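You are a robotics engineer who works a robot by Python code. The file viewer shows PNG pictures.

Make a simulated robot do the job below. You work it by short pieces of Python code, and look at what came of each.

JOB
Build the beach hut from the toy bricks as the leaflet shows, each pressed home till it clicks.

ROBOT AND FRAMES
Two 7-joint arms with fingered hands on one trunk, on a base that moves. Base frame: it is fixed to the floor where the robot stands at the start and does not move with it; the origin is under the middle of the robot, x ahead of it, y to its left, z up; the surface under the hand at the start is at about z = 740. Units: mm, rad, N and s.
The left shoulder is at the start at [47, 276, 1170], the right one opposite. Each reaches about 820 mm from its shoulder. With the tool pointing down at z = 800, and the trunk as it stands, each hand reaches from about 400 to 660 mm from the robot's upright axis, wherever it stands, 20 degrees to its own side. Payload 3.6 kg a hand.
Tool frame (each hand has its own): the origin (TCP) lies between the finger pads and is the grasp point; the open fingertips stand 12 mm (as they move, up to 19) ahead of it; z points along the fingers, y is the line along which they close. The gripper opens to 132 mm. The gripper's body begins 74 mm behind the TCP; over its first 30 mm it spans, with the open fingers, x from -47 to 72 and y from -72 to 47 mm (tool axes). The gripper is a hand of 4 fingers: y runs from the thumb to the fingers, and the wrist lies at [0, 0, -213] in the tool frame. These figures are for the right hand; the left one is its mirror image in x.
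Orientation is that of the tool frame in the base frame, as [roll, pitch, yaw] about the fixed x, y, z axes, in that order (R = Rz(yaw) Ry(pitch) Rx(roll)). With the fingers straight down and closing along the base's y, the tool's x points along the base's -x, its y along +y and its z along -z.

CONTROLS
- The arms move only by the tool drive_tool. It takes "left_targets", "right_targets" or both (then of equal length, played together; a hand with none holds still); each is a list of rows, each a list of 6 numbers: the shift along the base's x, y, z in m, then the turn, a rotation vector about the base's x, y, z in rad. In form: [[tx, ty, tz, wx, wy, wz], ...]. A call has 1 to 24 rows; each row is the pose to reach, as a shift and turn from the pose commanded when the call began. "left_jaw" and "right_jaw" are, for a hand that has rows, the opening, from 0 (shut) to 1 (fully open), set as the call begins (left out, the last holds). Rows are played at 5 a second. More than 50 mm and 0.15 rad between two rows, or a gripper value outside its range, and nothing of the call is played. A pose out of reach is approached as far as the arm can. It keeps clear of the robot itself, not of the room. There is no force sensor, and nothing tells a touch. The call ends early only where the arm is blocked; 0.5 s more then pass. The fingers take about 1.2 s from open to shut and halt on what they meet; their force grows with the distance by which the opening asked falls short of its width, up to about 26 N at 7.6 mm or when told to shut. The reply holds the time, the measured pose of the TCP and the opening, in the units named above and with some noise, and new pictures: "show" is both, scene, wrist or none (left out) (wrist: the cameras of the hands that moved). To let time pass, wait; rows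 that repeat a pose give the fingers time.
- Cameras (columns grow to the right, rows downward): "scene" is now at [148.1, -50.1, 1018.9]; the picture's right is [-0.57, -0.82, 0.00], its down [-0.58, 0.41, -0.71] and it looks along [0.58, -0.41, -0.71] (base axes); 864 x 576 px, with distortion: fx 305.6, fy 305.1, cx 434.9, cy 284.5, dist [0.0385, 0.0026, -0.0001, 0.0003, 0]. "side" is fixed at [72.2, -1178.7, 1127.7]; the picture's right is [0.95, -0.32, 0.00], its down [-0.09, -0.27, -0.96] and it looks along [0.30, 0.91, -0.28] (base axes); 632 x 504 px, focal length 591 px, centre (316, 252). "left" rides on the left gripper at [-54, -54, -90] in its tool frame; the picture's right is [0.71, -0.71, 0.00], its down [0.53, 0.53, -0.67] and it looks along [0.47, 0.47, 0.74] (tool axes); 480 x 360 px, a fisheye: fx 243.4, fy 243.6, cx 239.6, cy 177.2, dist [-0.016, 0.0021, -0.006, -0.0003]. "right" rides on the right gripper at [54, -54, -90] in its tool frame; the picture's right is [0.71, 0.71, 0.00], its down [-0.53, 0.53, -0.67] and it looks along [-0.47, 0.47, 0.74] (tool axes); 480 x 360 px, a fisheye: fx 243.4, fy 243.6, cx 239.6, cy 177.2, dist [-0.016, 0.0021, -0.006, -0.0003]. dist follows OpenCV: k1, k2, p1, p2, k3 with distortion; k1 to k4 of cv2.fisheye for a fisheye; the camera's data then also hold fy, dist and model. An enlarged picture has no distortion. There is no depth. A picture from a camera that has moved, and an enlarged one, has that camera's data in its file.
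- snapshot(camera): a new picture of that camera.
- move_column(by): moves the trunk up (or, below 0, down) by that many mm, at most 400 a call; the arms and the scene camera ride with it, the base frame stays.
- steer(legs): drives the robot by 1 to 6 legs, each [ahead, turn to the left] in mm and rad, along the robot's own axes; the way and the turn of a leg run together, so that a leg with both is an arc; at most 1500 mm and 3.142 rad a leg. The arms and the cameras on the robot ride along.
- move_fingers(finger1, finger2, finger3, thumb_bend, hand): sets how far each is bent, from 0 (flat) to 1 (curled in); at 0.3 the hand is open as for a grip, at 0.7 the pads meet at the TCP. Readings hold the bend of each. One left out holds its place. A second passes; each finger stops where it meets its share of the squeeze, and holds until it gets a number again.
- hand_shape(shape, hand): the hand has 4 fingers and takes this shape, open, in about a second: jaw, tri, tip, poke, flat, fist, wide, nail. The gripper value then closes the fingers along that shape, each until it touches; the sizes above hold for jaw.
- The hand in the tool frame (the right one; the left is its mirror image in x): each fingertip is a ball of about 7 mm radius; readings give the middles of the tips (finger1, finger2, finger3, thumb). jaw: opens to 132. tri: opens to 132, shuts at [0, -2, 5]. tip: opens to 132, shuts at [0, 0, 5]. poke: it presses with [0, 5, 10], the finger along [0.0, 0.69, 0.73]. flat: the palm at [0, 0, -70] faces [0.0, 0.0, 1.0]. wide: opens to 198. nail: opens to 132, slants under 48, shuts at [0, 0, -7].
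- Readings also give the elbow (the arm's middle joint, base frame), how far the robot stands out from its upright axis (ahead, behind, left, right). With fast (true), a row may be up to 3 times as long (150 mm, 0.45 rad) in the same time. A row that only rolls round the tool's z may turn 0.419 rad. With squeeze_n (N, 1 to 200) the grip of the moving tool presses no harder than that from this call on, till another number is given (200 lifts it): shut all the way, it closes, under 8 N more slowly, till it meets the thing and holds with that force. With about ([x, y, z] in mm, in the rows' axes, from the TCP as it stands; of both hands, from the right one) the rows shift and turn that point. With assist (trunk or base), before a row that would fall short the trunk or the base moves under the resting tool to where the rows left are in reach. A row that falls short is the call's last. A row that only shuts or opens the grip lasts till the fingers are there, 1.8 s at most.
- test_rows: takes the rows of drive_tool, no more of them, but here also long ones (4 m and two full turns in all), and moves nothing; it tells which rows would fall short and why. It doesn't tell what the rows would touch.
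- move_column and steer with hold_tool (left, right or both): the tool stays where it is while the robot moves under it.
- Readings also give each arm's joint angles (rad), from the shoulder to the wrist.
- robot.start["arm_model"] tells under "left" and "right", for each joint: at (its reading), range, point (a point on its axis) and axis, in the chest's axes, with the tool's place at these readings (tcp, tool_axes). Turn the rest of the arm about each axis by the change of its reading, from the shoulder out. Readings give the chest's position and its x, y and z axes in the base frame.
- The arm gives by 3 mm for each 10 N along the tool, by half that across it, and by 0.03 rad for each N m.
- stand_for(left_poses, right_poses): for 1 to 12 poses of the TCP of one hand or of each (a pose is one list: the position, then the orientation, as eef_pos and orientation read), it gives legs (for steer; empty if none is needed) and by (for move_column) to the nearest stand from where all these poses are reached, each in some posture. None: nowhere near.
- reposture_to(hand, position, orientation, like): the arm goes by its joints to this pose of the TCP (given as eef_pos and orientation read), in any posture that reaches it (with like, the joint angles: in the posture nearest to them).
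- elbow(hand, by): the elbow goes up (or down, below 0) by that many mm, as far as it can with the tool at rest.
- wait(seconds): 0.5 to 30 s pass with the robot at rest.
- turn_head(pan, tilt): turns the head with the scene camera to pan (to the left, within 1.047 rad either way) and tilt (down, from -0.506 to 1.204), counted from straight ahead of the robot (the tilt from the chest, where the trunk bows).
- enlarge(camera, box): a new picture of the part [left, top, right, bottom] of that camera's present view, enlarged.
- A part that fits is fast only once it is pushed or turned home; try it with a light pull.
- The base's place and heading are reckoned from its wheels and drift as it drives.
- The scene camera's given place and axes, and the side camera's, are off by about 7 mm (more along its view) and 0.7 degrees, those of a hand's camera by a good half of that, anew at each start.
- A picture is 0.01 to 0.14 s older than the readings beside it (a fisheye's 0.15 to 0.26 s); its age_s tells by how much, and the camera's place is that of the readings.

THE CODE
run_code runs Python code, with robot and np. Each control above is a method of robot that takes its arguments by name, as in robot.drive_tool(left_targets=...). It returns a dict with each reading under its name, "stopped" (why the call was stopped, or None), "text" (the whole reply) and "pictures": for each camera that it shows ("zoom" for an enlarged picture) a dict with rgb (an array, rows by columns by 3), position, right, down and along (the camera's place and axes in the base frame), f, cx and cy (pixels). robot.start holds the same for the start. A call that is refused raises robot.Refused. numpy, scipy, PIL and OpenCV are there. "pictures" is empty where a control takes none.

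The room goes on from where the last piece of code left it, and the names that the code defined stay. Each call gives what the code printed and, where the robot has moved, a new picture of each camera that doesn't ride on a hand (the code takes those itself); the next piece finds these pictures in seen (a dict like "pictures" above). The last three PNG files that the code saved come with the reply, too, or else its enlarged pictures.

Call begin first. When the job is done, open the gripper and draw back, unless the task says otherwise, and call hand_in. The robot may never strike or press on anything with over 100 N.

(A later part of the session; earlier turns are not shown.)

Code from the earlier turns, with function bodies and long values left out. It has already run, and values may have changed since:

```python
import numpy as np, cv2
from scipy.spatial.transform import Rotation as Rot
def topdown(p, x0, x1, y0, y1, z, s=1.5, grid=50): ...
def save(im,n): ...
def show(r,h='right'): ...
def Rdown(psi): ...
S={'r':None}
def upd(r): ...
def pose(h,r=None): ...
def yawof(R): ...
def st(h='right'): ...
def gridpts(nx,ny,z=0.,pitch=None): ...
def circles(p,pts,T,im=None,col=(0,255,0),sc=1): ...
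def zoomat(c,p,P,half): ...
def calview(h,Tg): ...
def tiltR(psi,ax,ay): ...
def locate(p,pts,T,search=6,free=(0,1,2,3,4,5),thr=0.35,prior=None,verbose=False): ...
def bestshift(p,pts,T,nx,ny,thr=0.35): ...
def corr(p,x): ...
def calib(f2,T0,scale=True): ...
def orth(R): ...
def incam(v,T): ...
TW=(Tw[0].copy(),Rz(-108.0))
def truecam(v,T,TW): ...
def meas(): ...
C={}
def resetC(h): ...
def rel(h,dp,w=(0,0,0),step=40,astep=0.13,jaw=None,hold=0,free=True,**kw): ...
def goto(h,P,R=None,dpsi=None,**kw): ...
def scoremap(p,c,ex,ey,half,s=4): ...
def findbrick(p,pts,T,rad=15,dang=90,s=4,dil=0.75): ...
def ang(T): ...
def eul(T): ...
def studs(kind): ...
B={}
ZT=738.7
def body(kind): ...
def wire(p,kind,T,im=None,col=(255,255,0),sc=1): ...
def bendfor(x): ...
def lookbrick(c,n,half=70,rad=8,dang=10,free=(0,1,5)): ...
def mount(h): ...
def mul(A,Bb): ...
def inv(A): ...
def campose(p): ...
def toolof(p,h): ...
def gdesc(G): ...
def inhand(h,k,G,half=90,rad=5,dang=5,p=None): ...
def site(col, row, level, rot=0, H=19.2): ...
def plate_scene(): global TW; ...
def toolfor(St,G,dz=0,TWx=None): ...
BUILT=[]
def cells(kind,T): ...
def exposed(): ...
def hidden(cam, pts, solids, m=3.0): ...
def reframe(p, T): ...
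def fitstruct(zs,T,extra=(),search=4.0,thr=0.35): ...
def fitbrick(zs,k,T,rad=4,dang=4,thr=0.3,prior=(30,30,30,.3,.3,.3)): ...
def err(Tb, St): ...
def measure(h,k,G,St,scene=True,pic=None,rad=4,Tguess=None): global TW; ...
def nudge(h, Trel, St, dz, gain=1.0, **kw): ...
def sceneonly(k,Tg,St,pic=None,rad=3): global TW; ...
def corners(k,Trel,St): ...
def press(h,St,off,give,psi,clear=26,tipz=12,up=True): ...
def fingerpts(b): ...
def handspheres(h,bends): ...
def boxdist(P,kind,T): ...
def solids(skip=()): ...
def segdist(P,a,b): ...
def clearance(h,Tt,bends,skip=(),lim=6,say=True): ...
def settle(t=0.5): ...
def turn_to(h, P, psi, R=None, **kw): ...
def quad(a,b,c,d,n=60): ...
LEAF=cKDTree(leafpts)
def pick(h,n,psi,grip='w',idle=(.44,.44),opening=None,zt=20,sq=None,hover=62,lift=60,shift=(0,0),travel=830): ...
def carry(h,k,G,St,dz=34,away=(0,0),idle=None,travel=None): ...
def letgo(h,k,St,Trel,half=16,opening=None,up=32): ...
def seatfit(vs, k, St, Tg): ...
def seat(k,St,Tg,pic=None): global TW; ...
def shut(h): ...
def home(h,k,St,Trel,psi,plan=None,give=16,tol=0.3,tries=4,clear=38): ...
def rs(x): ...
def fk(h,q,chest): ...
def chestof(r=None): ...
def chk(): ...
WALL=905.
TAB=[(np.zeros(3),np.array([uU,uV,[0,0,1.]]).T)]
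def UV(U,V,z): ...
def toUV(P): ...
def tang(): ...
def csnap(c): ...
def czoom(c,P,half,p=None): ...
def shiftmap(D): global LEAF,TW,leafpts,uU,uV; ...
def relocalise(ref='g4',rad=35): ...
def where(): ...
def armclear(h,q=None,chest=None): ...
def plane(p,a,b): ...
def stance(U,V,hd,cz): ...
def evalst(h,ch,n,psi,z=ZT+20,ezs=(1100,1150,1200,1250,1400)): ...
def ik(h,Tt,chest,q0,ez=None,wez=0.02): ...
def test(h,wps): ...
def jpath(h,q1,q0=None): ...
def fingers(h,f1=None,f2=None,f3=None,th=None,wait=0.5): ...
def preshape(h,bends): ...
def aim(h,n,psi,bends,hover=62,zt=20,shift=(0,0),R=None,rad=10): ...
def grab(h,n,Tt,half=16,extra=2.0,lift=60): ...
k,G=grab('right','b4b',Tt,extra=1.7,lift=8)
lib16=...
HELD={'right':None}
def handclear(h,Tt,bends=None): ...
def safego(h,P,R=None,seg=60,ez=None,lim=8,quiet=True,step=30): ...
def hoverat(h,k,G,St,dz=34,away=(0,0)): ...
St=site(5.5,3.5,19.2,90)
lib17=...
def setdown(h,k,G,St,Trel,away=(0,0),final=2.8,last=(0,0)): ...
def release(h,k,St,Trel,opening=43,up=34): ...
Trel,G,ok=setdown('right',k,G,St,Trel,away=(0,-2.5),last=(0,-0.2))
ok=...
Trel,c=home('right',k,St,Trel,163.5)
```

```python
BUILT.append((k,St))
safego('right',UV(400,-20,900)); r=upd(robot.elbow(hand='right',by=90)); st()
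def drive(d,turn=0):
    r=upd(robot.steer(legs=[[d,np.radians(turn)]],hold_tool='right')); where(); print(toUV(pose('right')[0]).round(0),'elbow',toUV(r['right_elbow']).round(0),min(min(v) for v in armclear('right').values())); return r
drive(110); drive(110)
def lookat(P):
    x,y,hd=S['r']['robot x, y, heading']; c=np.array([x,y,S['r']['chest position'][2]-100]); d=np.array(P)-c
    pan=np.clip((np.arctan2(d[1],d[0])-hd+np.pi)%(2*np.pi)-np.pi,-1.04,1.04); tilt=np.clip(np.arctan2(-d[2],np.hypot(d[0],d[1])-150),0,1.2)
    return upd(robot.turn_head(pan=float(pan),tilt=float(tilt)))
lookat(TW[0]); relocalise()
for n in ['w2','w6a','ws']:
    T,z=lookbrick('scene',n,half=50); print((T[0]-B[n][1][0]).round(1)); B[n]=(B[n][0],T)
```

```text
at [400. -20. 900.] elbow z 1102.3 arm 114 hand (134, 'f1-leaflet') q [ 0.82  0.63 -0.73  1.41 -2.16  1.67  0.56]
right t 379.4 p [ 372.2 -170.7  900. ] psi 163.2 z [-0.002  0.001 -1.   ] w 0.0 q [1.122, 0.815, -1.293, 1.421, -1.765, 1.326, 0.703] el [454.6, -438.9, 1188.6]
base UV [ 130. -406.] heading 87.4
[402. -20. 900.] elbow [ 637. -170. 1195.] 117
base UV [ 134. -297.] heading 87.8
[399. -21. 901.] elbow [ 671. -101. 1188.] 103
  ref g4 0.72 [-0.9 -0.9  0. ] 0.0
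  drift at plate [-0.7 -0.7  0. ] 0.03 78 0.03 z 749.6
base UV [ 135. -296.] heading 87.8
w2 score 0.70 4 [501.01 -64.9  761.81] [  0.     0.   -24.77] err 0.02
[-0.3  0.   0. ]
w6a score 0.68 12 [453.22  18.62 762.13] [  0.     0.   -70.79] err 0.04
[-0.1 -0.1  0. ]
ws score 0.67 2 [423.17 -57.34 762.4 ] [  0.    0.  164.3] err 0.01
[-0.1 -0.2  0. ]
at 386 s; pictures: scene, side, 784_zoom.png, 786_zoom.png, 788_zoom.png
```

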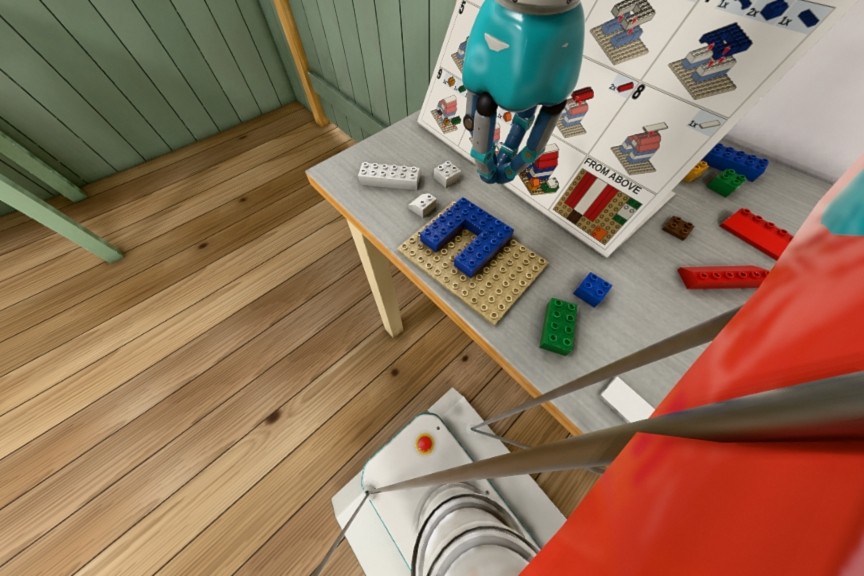

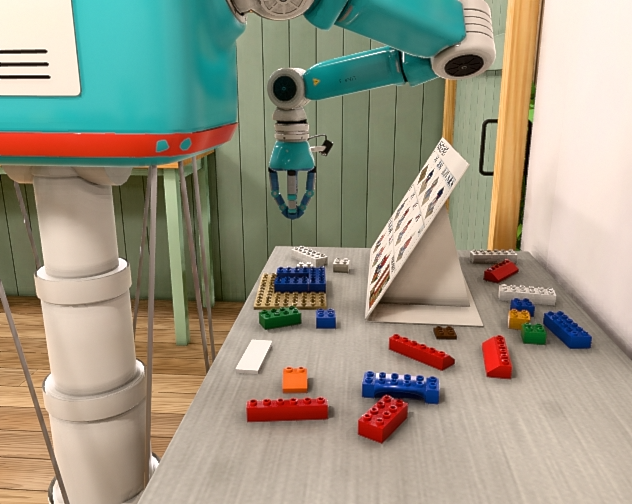

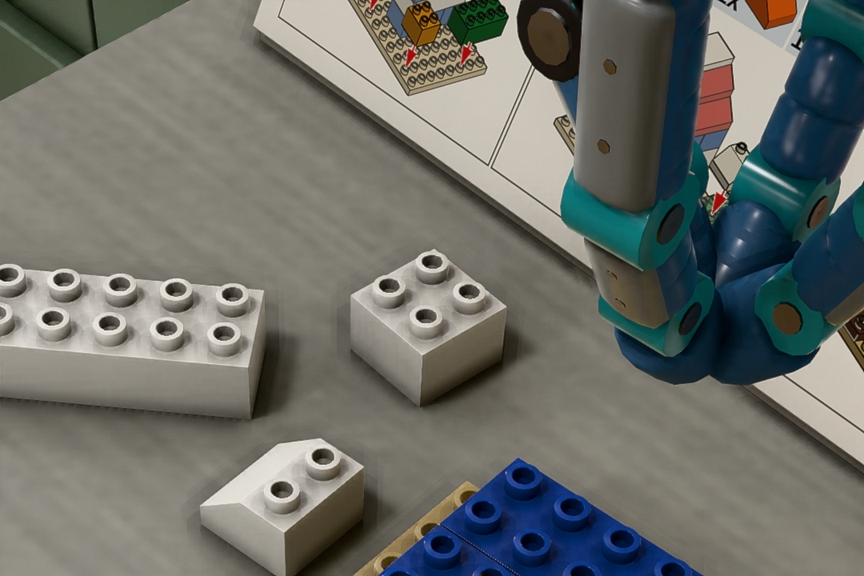

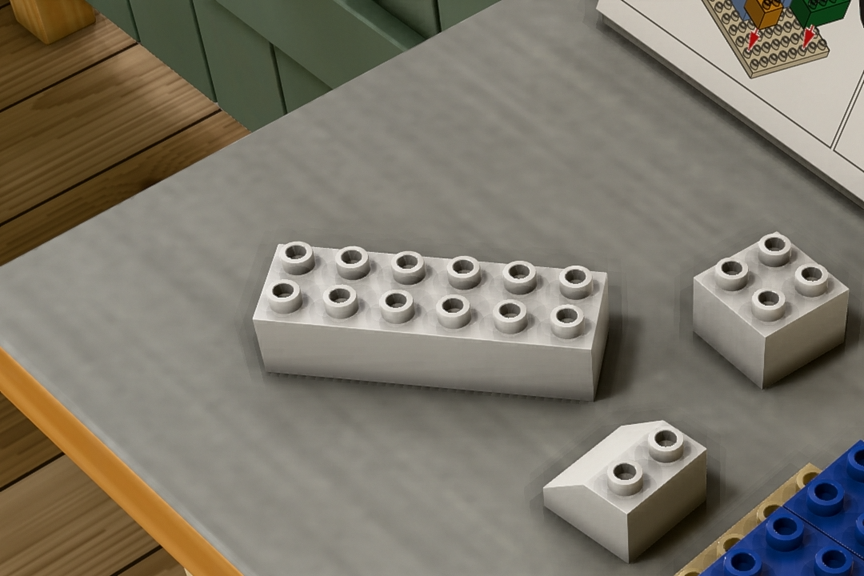

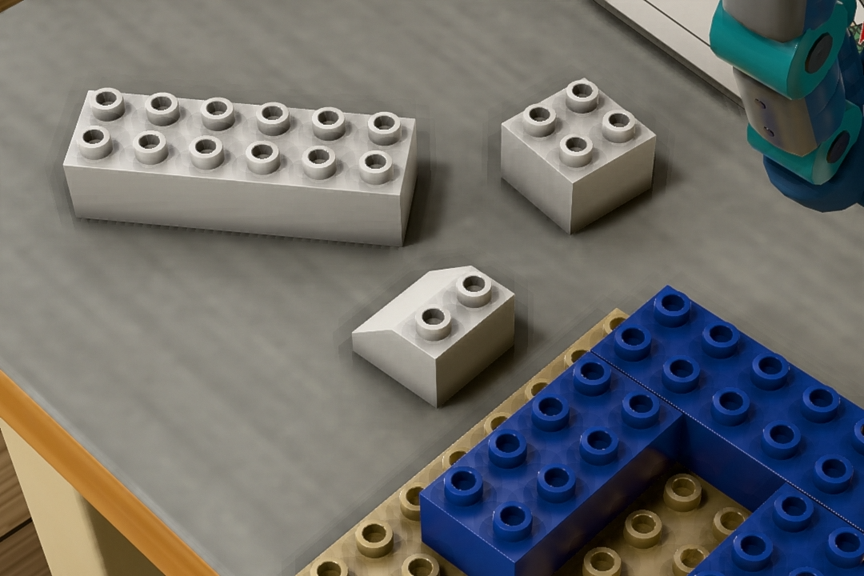

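```python
lib18 = r'''
def tipshape(h,opening):
    if S['r'][h+'_shape']!='tip': upd(robot.hand_shape(shape='tip',hand=h))
    rel(h,[0,0,0],jaw=opening/132); return settle()
def roomfor(h,n,psi,half=16,opening=None,zt=20,shift=(0,0),say=True,idles=(0.07,0.2,0.3)):
    k,T=B[n]; psi=ang(T)+90*round((psi-ang(T))/90); bo=bendfor((opening or 2*half+14)/2+7)
    Tt=(np.array([*(T[0]+T[1]@[shift[0],shift[1],0])[:2],ZT+zt]),Rdown(psi)); m={}
    for b in idles:
        for a,v in clearance(h,Tt,[b,bo,b,bo],skip=[n],say=False).items(): m[a]=min(m.get(a,(999,)),v)
    if say: print('  room',n,round(psi),{a:v for a,v in m.items() if v[0]<15})
    return Tt,min(v[0] for v in m.values())
def picktip(h,n,psi,half=16,opening=None,zt=20,shift=(0,0),hover=62,lift=60,sq=10,ez=None,rad=10,need=2):
    k,T=B[n]; opening=opening or 2*half+14
    Tt,m=roomfor(h,n,psi,half,opening,zt,shift,say=False)
    tipshape(h,opening)
    safego(h,[*Tt[0][:2],max(C[h][0][2],ZT+hover+20)],Tt[1],ez=ez); safego(h,[*Tt[0][:2],ZT+hover],ez=ez); settle()
    T2,z=lookbrick(h,n,half=88 if k[1]!='2' else 60,rad=rad,dang=10)
    save(wire(z,k,T2,circles(z,studs(k),T2,sc=1.5),sc=1.5),'pick.png')
    if np.linalg.norm(T2[0]-T[0])<2.5: T2=((T2[0]+T[0])/2,T2[1])
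    T=T2; B[n]=(k,T)
    Tt,m=roomfor(h,n,psi,half,opening,zt,shift)
    if m<need: raise Exception('too tight')
    safego(h,Tt[0]+[0,0,22],Tt[1],step=15,ez=ez,lim=3); goto(h,Tt[0],step=8)
    rel(h,[0,0,0],jaw=0,squeeze_n=sq); settle()
    G=mul(inv(tuple(C[h][:2])),T); g0=G[0][2]
    rel(h,[0,0,8],step=4); r=settle(); show(r,h)
    G,z,Tb,nn,e=inhand(h,k,G,half=90 if k[1]!='2' else 60,rad=9); print('  in hand',gdesc(G),nn,e.max().round(2))
    save(wire(z,k,Tb,circles(z,studs(k),Tb,sc=1.5),sc=1.5),'pick.png')
    if G[0][2]>g0+4.5: raise Exception('brick did not come up')
    del B[n]; HELD[h]=(k,G)
    if lift>8: safego(h,C[h][0]+[0,0,lift-8],step=16,ez=ez,lim=3)
    return k,G
'''
open('lib18.py','w').write(lib18); exec(lib18)
for n,ps in [('w2',65),('w2',245),('w6a',109),('w6a',289)]: roomfor('right',n,ps)
```

```text
room w2 65 {'f1': (7.5, 'table'), 'f2': (7.5, 'table'), 'f3': (7.5, 'table'), 'th': (7.5, 'table')}
  room w2 245 {'f1': (7.5, 'table'), 'f2': (7.5, 'table'), 'f3': (7.5, 'table'), 'th': (7.5, 'table')}
  room w6a 109 {'f1': (-2.8, 'w2'), 'f2': (7.5, 'table'), 'f3': (7.5, 'table'), 'th': (7.5, 'table')}
  room w6a 289 {'f1': (7.5, 'table'), 'f2': (7.5, 'table'), 'f3': (-2.8, 'w2'), 'th': (7.5, 'table')}
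at 386 s; pictures: none, as the robot has not moved
```

```python
def choose(col,row,level,G,psi,rots):
    return min((site(col,row,level,r_) for r_ in rots),key=lambda s:abs((yawof(toolfor(s,G)[1])-psi+180)%360-180))
safego('right',UV(430,100,860),Rdown(205),ez=1150)
k,G=picktip('right','w2',245,lift=75,ez=1100)
St=choose(3.5,6.5,38.4,G,253,(0,90,180,270))
Trel,G=hoverat('right',k,G,St,dz=25)
```

```text
at [430. 100. 860.] elbow z 1187.3 arm 106 hand (133, 'f2-leaflet') q [ 1.    1.01 -1.4   1.82 -1.9   1.19  0.2 ]
  at [482. 127. 860.] elbow z 1206.3 arm 108 hand (70, 'f2-leaflet') q [ 1.05  1.07 -1.46  1.68 -1.78  1.11 -0.7 ]
  at [482. 127. 801.] elbow z 1173.2 arm 77 hand (40, 'f2-leaflet') q [ 0.97  0.97 -1.49  1.53 -1.84  1.02 -0.73]
w2 score 0.72 4 [501.06 -66.91 761.81] [  0.     0.   -24.62] err 0.03
  room w2 245 {'f1': (7.5, 'table'), 'f2': (7.5, 'table'), 'f3': (7.5, 'table'), 'th': (7.5, 'table')}
  at [483. 126. 781.] elbow z 1160.1 arm 68 hand (29, 'f2-leaflet') q [ 0.94  0.94 -1.5   1.48 -1.85  1.   -0.74]
tip 28.5 [0.28, 0.63, 0.27, 0.61] [[75.6, -0.2, 4.3], [0.3, 19.5, 5.2], [-76.2, -0.2, 3.2], [-0.2, -20.6, 4.7]]
  in hand (array([-0.49, -0.57, -3.57]), 'tilt', array([-0.66, -0.33]), 'yaw 89.83') 4 0.02
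  at [483. 126. 834.] elbow z 1190.2 arm 76 hand (32, 'f2-leaflet') q [ 1.    1.03 -1.46  1.62 -1.82  1.08 -0.71]
  at [441.  14. 834.] elbow z 1191.5 arm 107 hand (66, 'f2-leaflet') q [ 0.92  1.14 -1.54  2.07 -2.09  1.09 -0.45]
  at [441.  14. 809.] elbow z 1177.0 arm 92 hand (85, 'f2-leaflet') q [ 0.88  1.09 -1.56  2.   -2.12  1.06 -0.46]
  off [ 0.12  0.38 24.76] deg [-0.13  0.04 -0.13] | hand 42/0.04 scene 68/0.03 brick [4, 4] 0.06
  in hand (array([-0.39, -0.68, -3.59]), 'tilt', array([-0.56, -0.08]), 'yaw 89.84')
tip 28.5 [0.28, 0.63, 0.27, 0.61] [[75.6, -0.2, 4.3], [0.3, 19.5, 5.2], [-76.2, -0.2, 3.2], [-0.2, -20.6, 4.7]]
  clearance {'f2': (8.6, 'built0'), 'th': (9.9, 'built0')}
at 408 s; pictures: scene, side, pick.png, place.png
```

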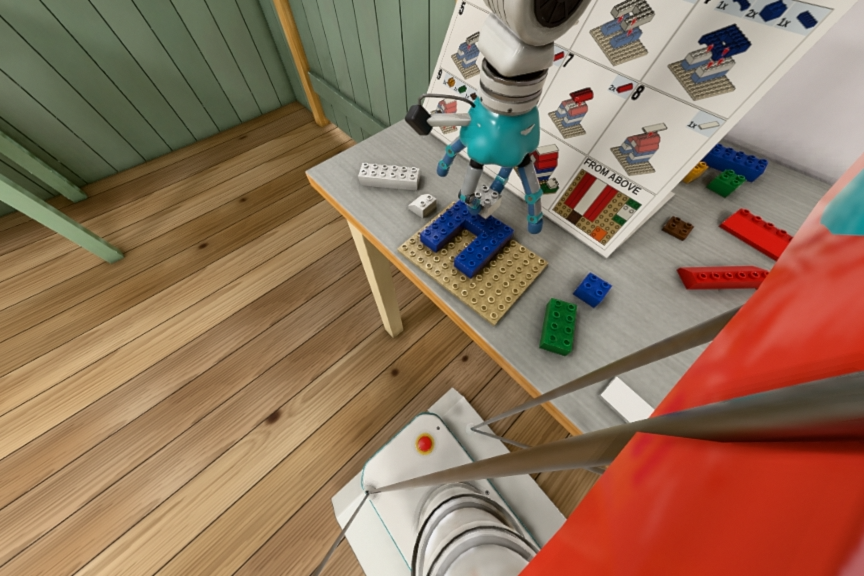

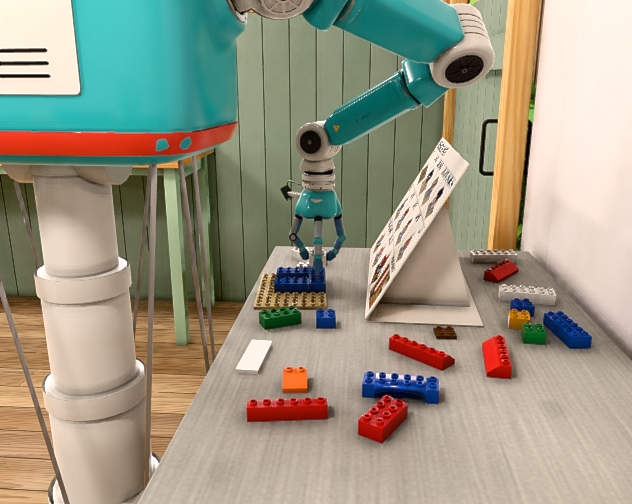

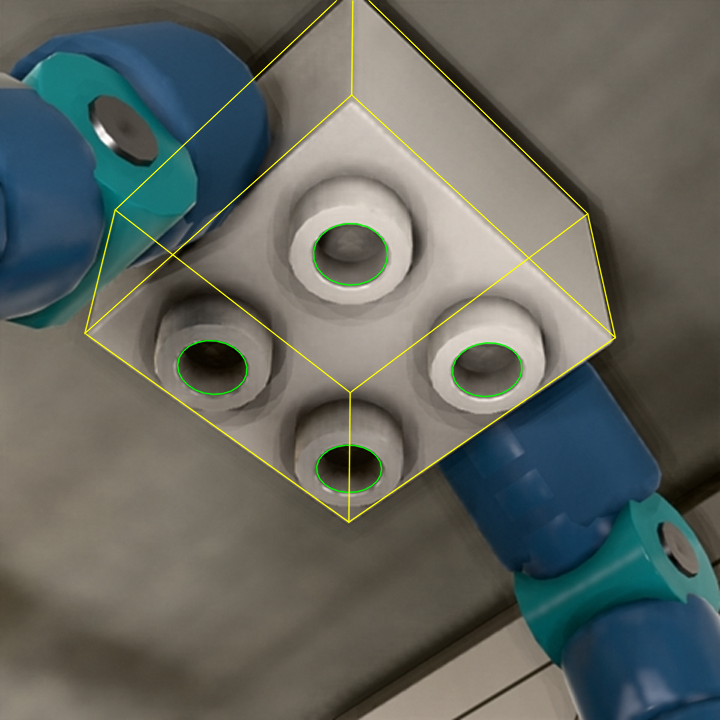

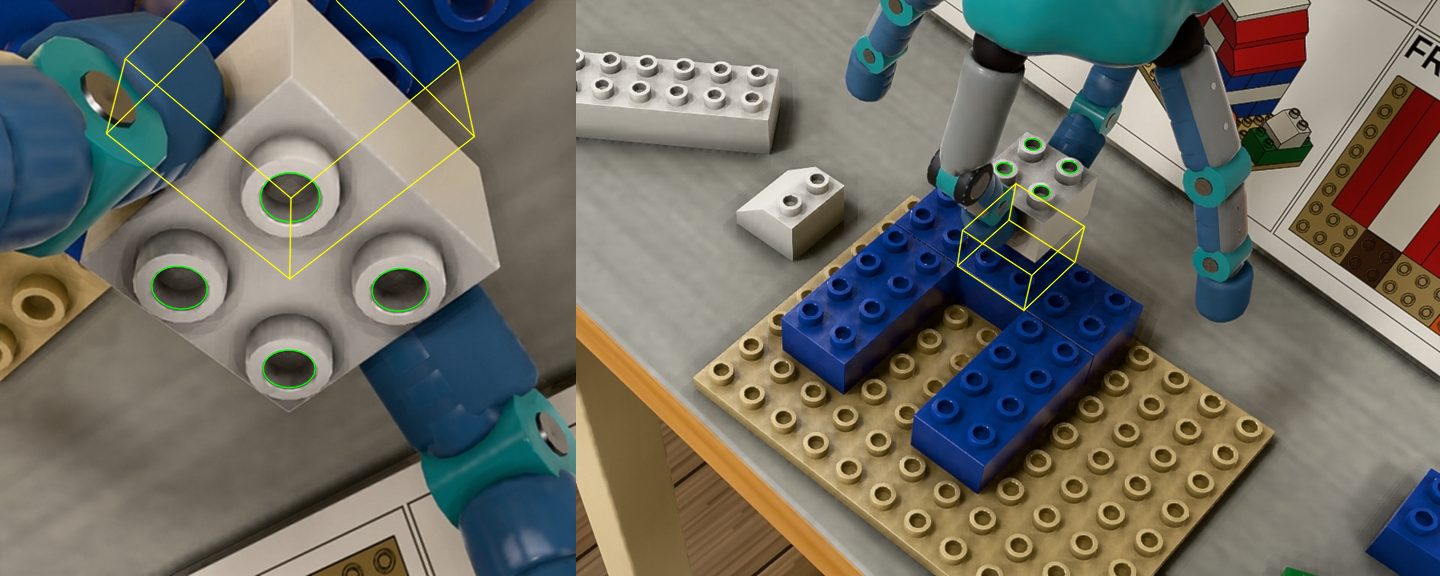

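```python
def finish(h,k,G,St,Trel,away=(0,0),last=(0,0),opening=43,give=16,plan=None,psi=None,up=34):
    Trel,G,ok=setdown(h,k,G,St,Trel,away=away,last=last); print(ok,gdesc(G))
    if not ok: return Trel,G,False
    Trel,ok=release(h,k,St,Trel,opening=opening,up=up)
    if not ok: return Trel,G,False
    rel(h,[0,0,15]); shut(h)
    Trel,c=home(h,k,St,Trel,yawof(C[h][1]) if psi is None else psi,give=give,plan=plan)
    print('  arm clearance',min(min(v) for v in armclear(h).values()))
    ok=c is not None and max(c.values())<0.35
    if ok: BUILT.append((k,St))
    return Trel,G,ok
Trel,G,ok=finish('right',k,G,St,Trel,give=13); print(ok)
```

```text
off [ 0.31 -1.05 10.3 ] deg [-0.07 -0.06 -0.11] | hand 37/0.04 scene 66/0.03 brick [4, 4] 0.06
  off [-0.77 -0.64  6.48] deg [0.14 0.06 0.2 ] | hand 41/0.05 scene 65/0.03 brick [4, 4] 0.03
  off [-1.23 -1.12  4.18] deg [ 0.39 -0.25  0.26] | hand 32/0.04 scene 67/0.03 brick [4, 4] 0.05
  off [-0.7  -0.83  6.86] deg [0.18 0.05 0.19] | hand 29/0.05 scene 65/0.03 brick [4, 4] 0.04
  off [0.03 0.05 3.38] deg [ 0.27  0.34 -0.03] | hand 32/0.04 scene 67/0.03 brick [4, 4] 0.06
True (array([-0.36, -0.66, -4.12]), 'tilt', array([-0.83,  0.04]), 'yaw 89.49')
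  off [0.07 0.02 3.25] deg [-0.37  0.28 -0.06] | hand 59/0.05 scene 68/0.03 brick [4, 3] 0.03
  corners {'RF': 3.26, 'LF': 3.34, 'RB': 3.16, 'LB': 3.23}
  press [0 0] give [-0.9  0.1 13.9] tcp over studs 14.4
  corners {'RF': -0.03, 'LF': -0.05, 'RB': 0.01, 'LB': -0.01} | scene 69 brick [4] 0.04 plate [ 369.1 -163.7] -106.05
  arm clearance 101
True
at 430 s; pictures: scene, side, place.png, seat.png
```

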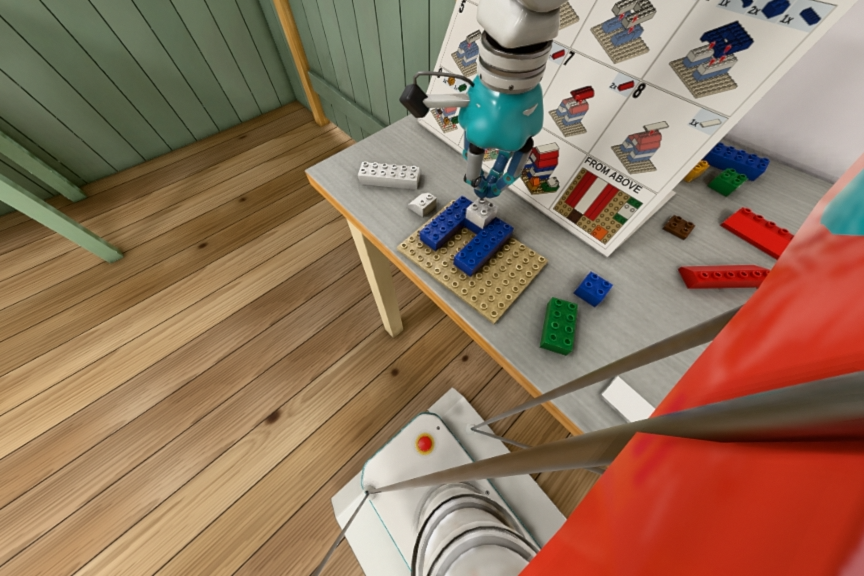

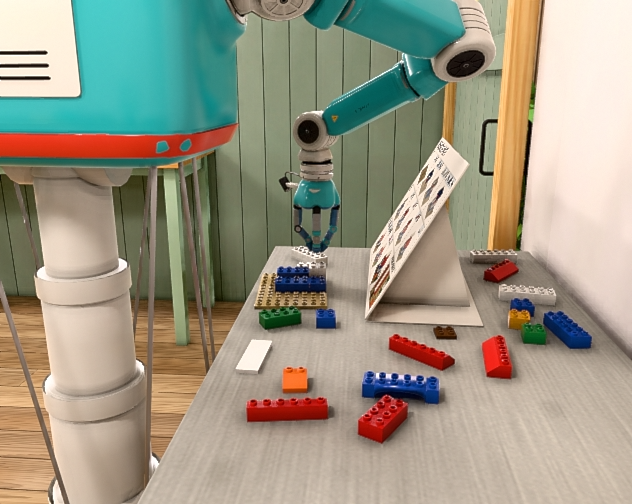

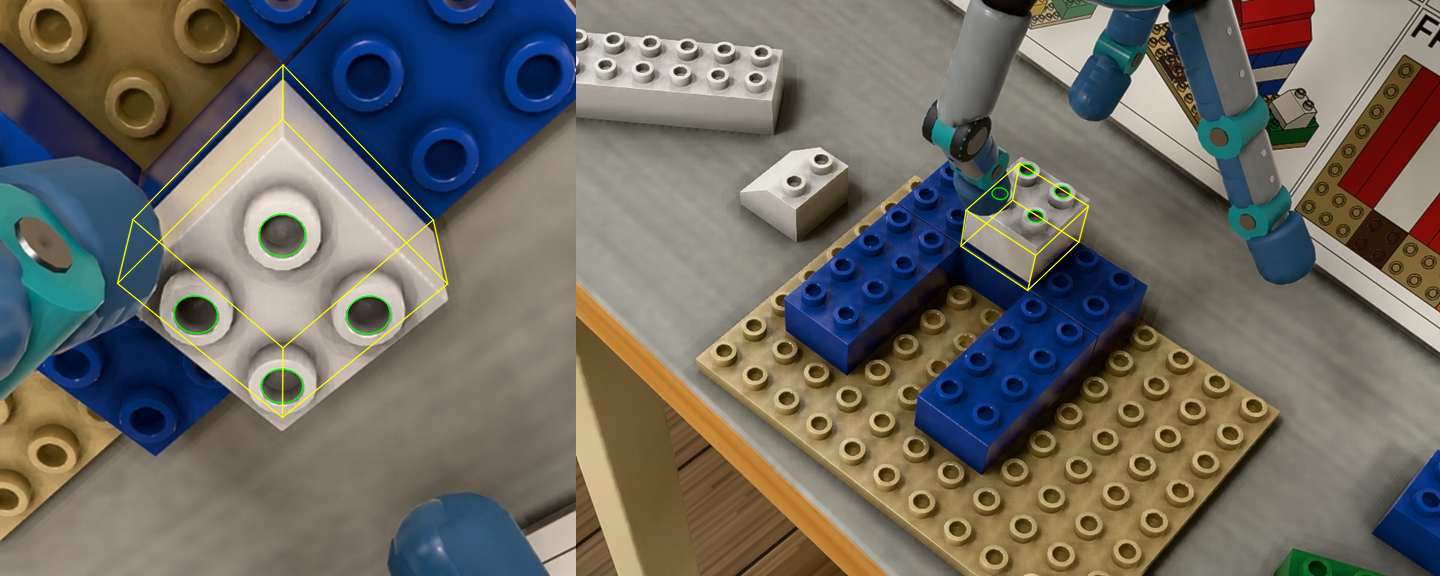

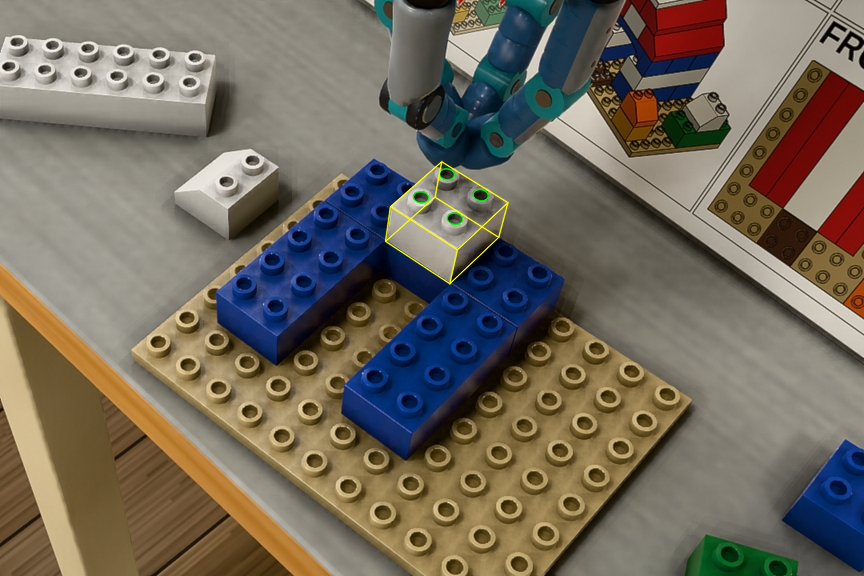

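```python
safego('right',UV(420,120,860),Rdown(170),ez=1130)
k,G=picktip('right','w6a',109,lift=90,ez=1080)
St=choose(1.5,4.5,38.4,G,163,(90,270))
Trel,G=hoverat('right',k,G,St,dz=34,away=(-2.5,0))
```

```text
at [420. 120. 860.] elbow z 1163.1 arm 89 hand (103, 'f2-leaflet') q [ 0.94  0.93 -1.27  1.72 -1.92  1.29  0.75]
  at [407. 187. 860.] elbow z 1145.3 arm 87 hand (78, 'f1-leaflet') q [ 0.97  0.75 -1.17  1.4  -1.92  1.36  1.63]
  at [407. 187. 801.] elbow z 1119.3 arm 87 hand (85, 'f1-leaflet') q [ 0.91  0.66 -1.2   1.24 -1.96  1.25  1.57]
w6a score 0.65 12 [453.44  17.88 762.13] [  0.    0.  -70.7] err 0.23
  room w6a 109 {'f1': (7.5, 'table'), 'f2': (7.5, 'table'), 'f3': (7.5, 'table'), 'th': (7.5, 'table')}
  at [408. 187. 781.] elbow z 1110.7 arm 87 hand (73, 'f1-leaflet') q [ 0.9   0.63 -1.22  1.18 -1.98  1.22  1.54]
tip 29.0 [0.27, 0.62, 0.27, 0.61] [[76.3, 0.3, 3.1], [-0.2, 20.5, 5.0], [-75.4, 0.3, 4.5], [0.5, -19.9, 4.5]]
  in hand (array([ 0.95,  0.37, -4.74]), 'tilt', array([-0.58, -0.45]), 'yaw -0.08') 11 0.06
  at [407. 187. 849.] elbow z 1138.9 arm 87 hand (75, 'f1-leaflet') q [ 0.96  0.74 -1.17  1.38 -1.93  1.34  1.62]
  at [405.  47. 849.] elbow z 1158.3 arm 76 hand (93, 'f1-leaflet') q [ 0.86  1.   -1.33  2.   -2.07  1.29  1.09]
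  at [405.  46. 817.] elbow z 1139.6 arm 62 hand (77, 'f1-leaflet') q [ 0.82  0.95 -1.36  1.92 -2.12  1.24  1.07]
  off [-2.72 -0.64 33.44] deg [ 0.17  0.05 -0.07] | hand 38/0.03 scene 62/0.04 brick [12, 11] 0.03
  in hand (array([ 0.98,  0.23, -4.79]), 'tilt', array([-0.46, -0.37]), 'yaw -0.12')
tip 29.0 [0.27, 0.62, 0.27, 0.61] [[76.3, 0.3, 3.1], [-0.2, 20.5, 5.0], [-75.4, 0.3, 4.5], [0.5, -19.9, 4.5]]
  clearance {'f2': (7.8, 'built1'), 'th': (9.3, 'built1')}
at 455 s; pictures: scene, side, pick.png, place.png
```

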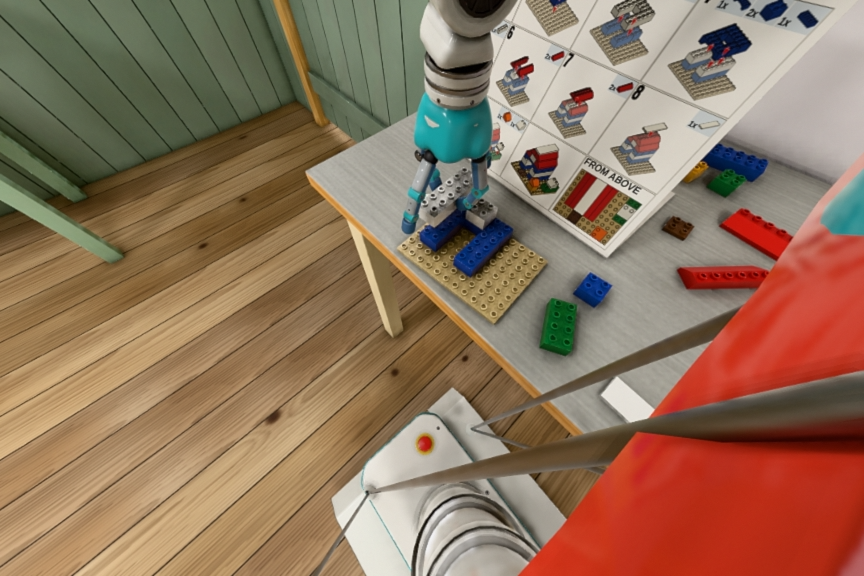

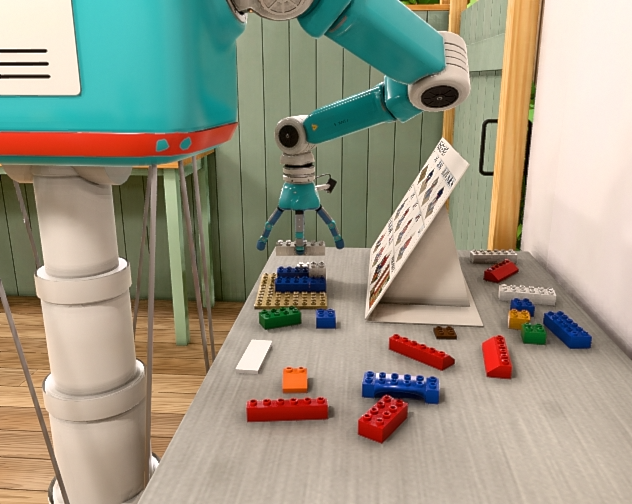

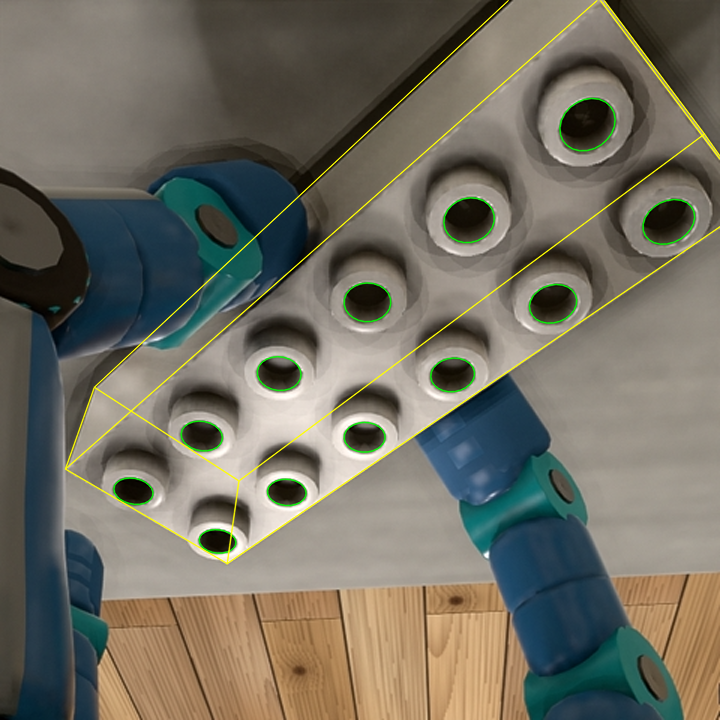

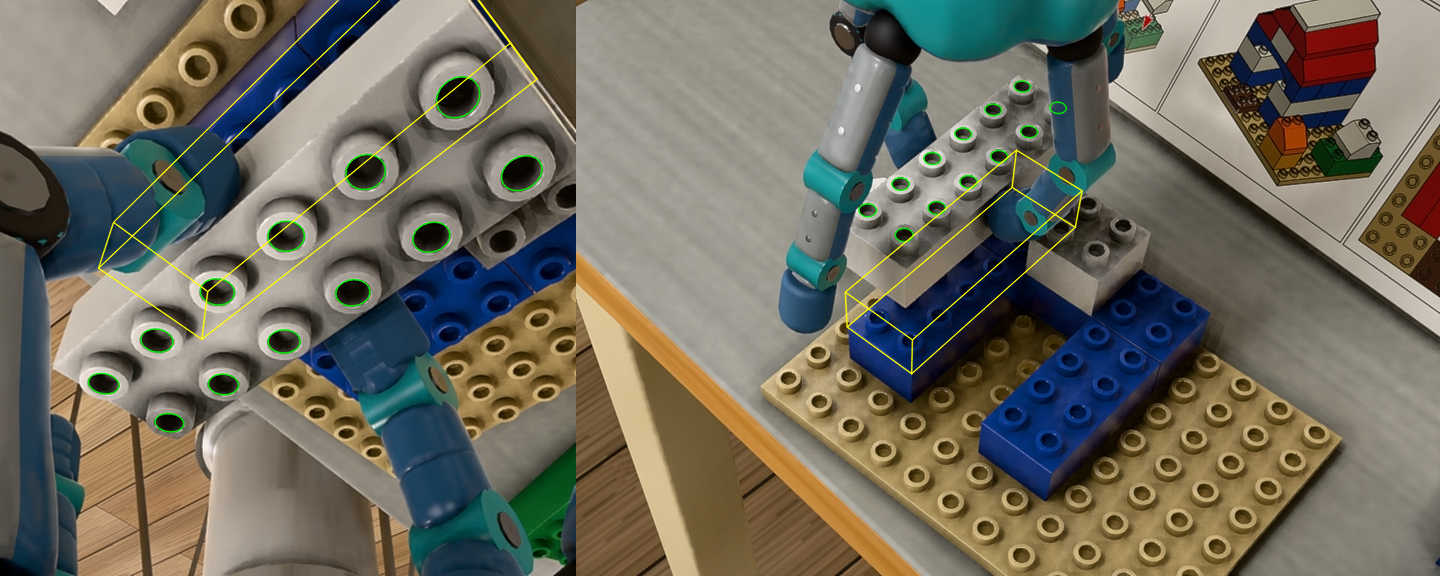

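```python
Trel,G,ok=finish('right',k,G,St,Trel,away=(-2.5,0),last=(-0.2,0),give=17,plan=[(0,0),(0,24),(0,-24)]); print(ok)
```

```text
off [-2.93  0.15 10.55] deg [-0.14  0.36 -0.02] | hand 44/0.04 scene 55/0.03 brick [12, 11] 0.07
  off [-0.86  0.44  6.84] deg [-0.12 -0.33 -0.01] | hand 36/0.04 scene 57/0.03 brick [12, 11] 0.04
  off [0.03 0.06 3.59] deg [ 0.04 -0.25  0.02] | hand 33/0.06 scene 58/0.04 brick [12, 11] 0.04
True (array([ 1.06,  0.22, -5.43]), 'tilt', array([-0.61, -0.45]), 'yaw -0.13')
  off [-0.    0.05  3.53] deg [0.05 0.   0.01] | hand 62/0.03 scene 58/0.04 brick [12, 12] 0.02
  corners {'RF': 3.49, 'LF': 3.49, 'RB': 3.56, 'LB': 3.56}
  press [0 0] give [ 0.4  3.1 17.3] tcp over studs 13.8
  press [ 0 24] give [ 0.2  1.1 18.7] tcp over studs 15.2
  press [  0 -24] give [-0.9 -0.  17.8] tcp over studs 14.3
  corners {'RF': 1.51, 'LF': 0.6, 'RB': 2.11, 'LB': 1.2} | scene 60 brick [8] 0.03 plate [ 368.5 -165. ] -106.08
STOPPED: stopped in row 9 (right hand): the arm was blocked; the commanded pose is now the measured one
  press [ 3. 24.] give [0. 0. 0.] tcp over studs 15.1
  corners {'RF': 0.97, 'LF': 0.95, 'RB': 0.13, 'LB': 0.11} | scene 61 brick [11] 0.03 plate [ 368.6 -164.9] -106.14
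  press [  0.2 -24. ] give [-0.6  2.8 16.4] tcp over studs 12.9
  corners {'RF': 0.38, 'LF': 0.16, 'RB': 0.46, 'LB': 0.24} | scene 60 brick [8] 0.03 plate [ 368.6 -164.8] -106.12
  press [2.2 3.9] give [ 0.5 -0.4 16.2] tcp over studs 12.7
  corners {'RF': 0.08, 'LF': 0.08, 'RB': 0.05, 'LB': 0.05} | scene 61 brick [10] 0.03 plate [ 368.5 -164.6] -106.1
  arm clearance 67
True
at 506 s; pictures: scene, side, place.png, seat.png
```

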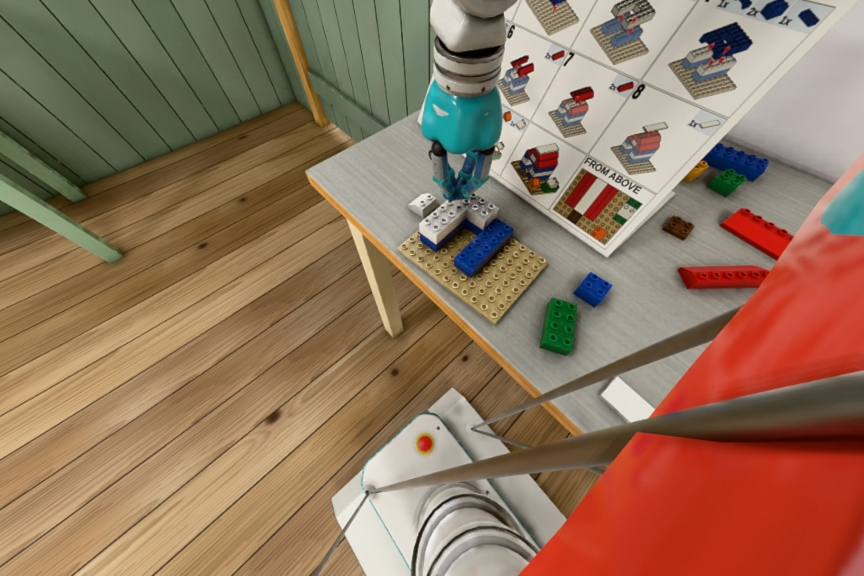

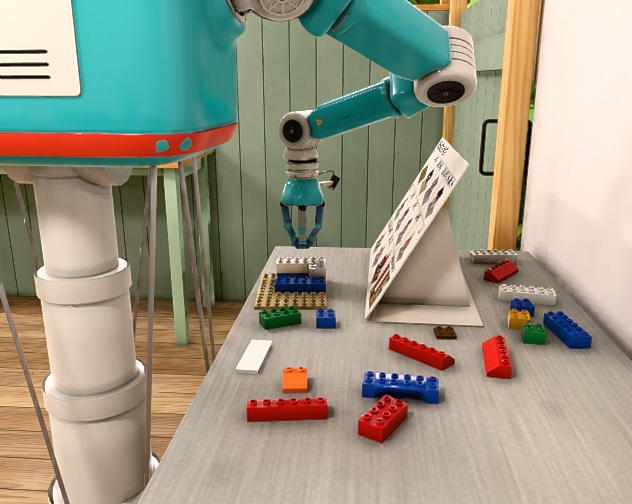

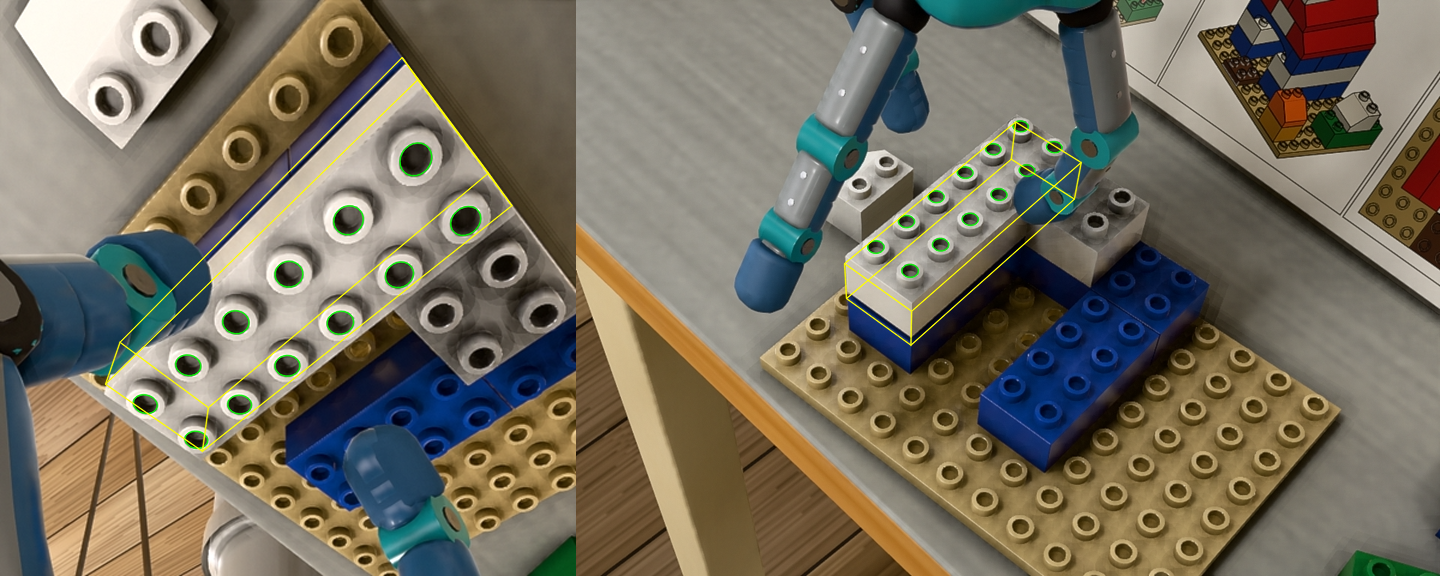

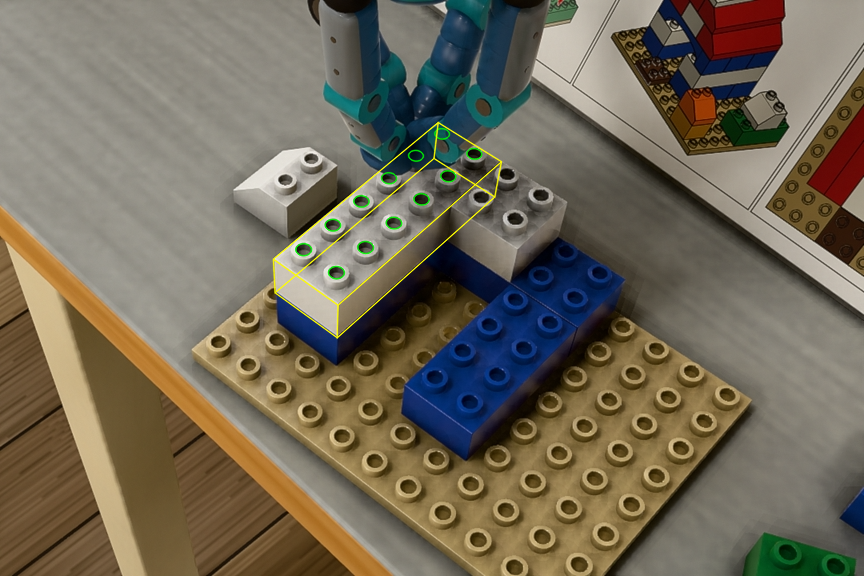

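```python
safego('right',UV(430,30,950),Rdown(150),ez=1200)
safego('right',UV(560,30,1075),Rdown(150),ez=1250)
safego('right',UV(770,-20,1075),Rdown(165))
rel('right',[0,0,0],jaw=0.8); settle()
p=csnap('right'); save(cv2.resize(p['rgb'],(960,720)),'a.png'); pw1=p
def tabview(p,z,U0=600,U1=980,V0=-350,V1=350,s=1.6):
    q=reframe(p,TAB[0]); return topdown(q,U0,U1,V0,V1,z,s)
z=czoom('right',UV(880,-100,ZT),60); save(z['rgb'],'b.png'); save(tabview(p,ZT),'c.png'); print(toUV(p['position']))
```

```text
at [430.  30. 950.] elbow z 1281.9 arm 147 hand (130, 'f1-leaflet') q [ 1.29  1.26 -1.62  2.23 -1.79  1.16  1.38]
  at [ 560.   30. 1075.] elbow z 1353.3 arm 108 hand (126, 'f1-leaflet') q [ 1.42  1.73 -1.48  2.17 -1.4   1.32  0.81]
  at [ 770.  -20. 1075.] elbow z 1363.3 arm 75 hand (55, 'cam-wall') q [ 1.23  2.   -1.53  1.74 -1.26  1.27 -0.21]
[ 813.76929381   37.22642064 1165.86108549]
at 518 s; pictures: scene, side, a.png, b.png, c.png
```

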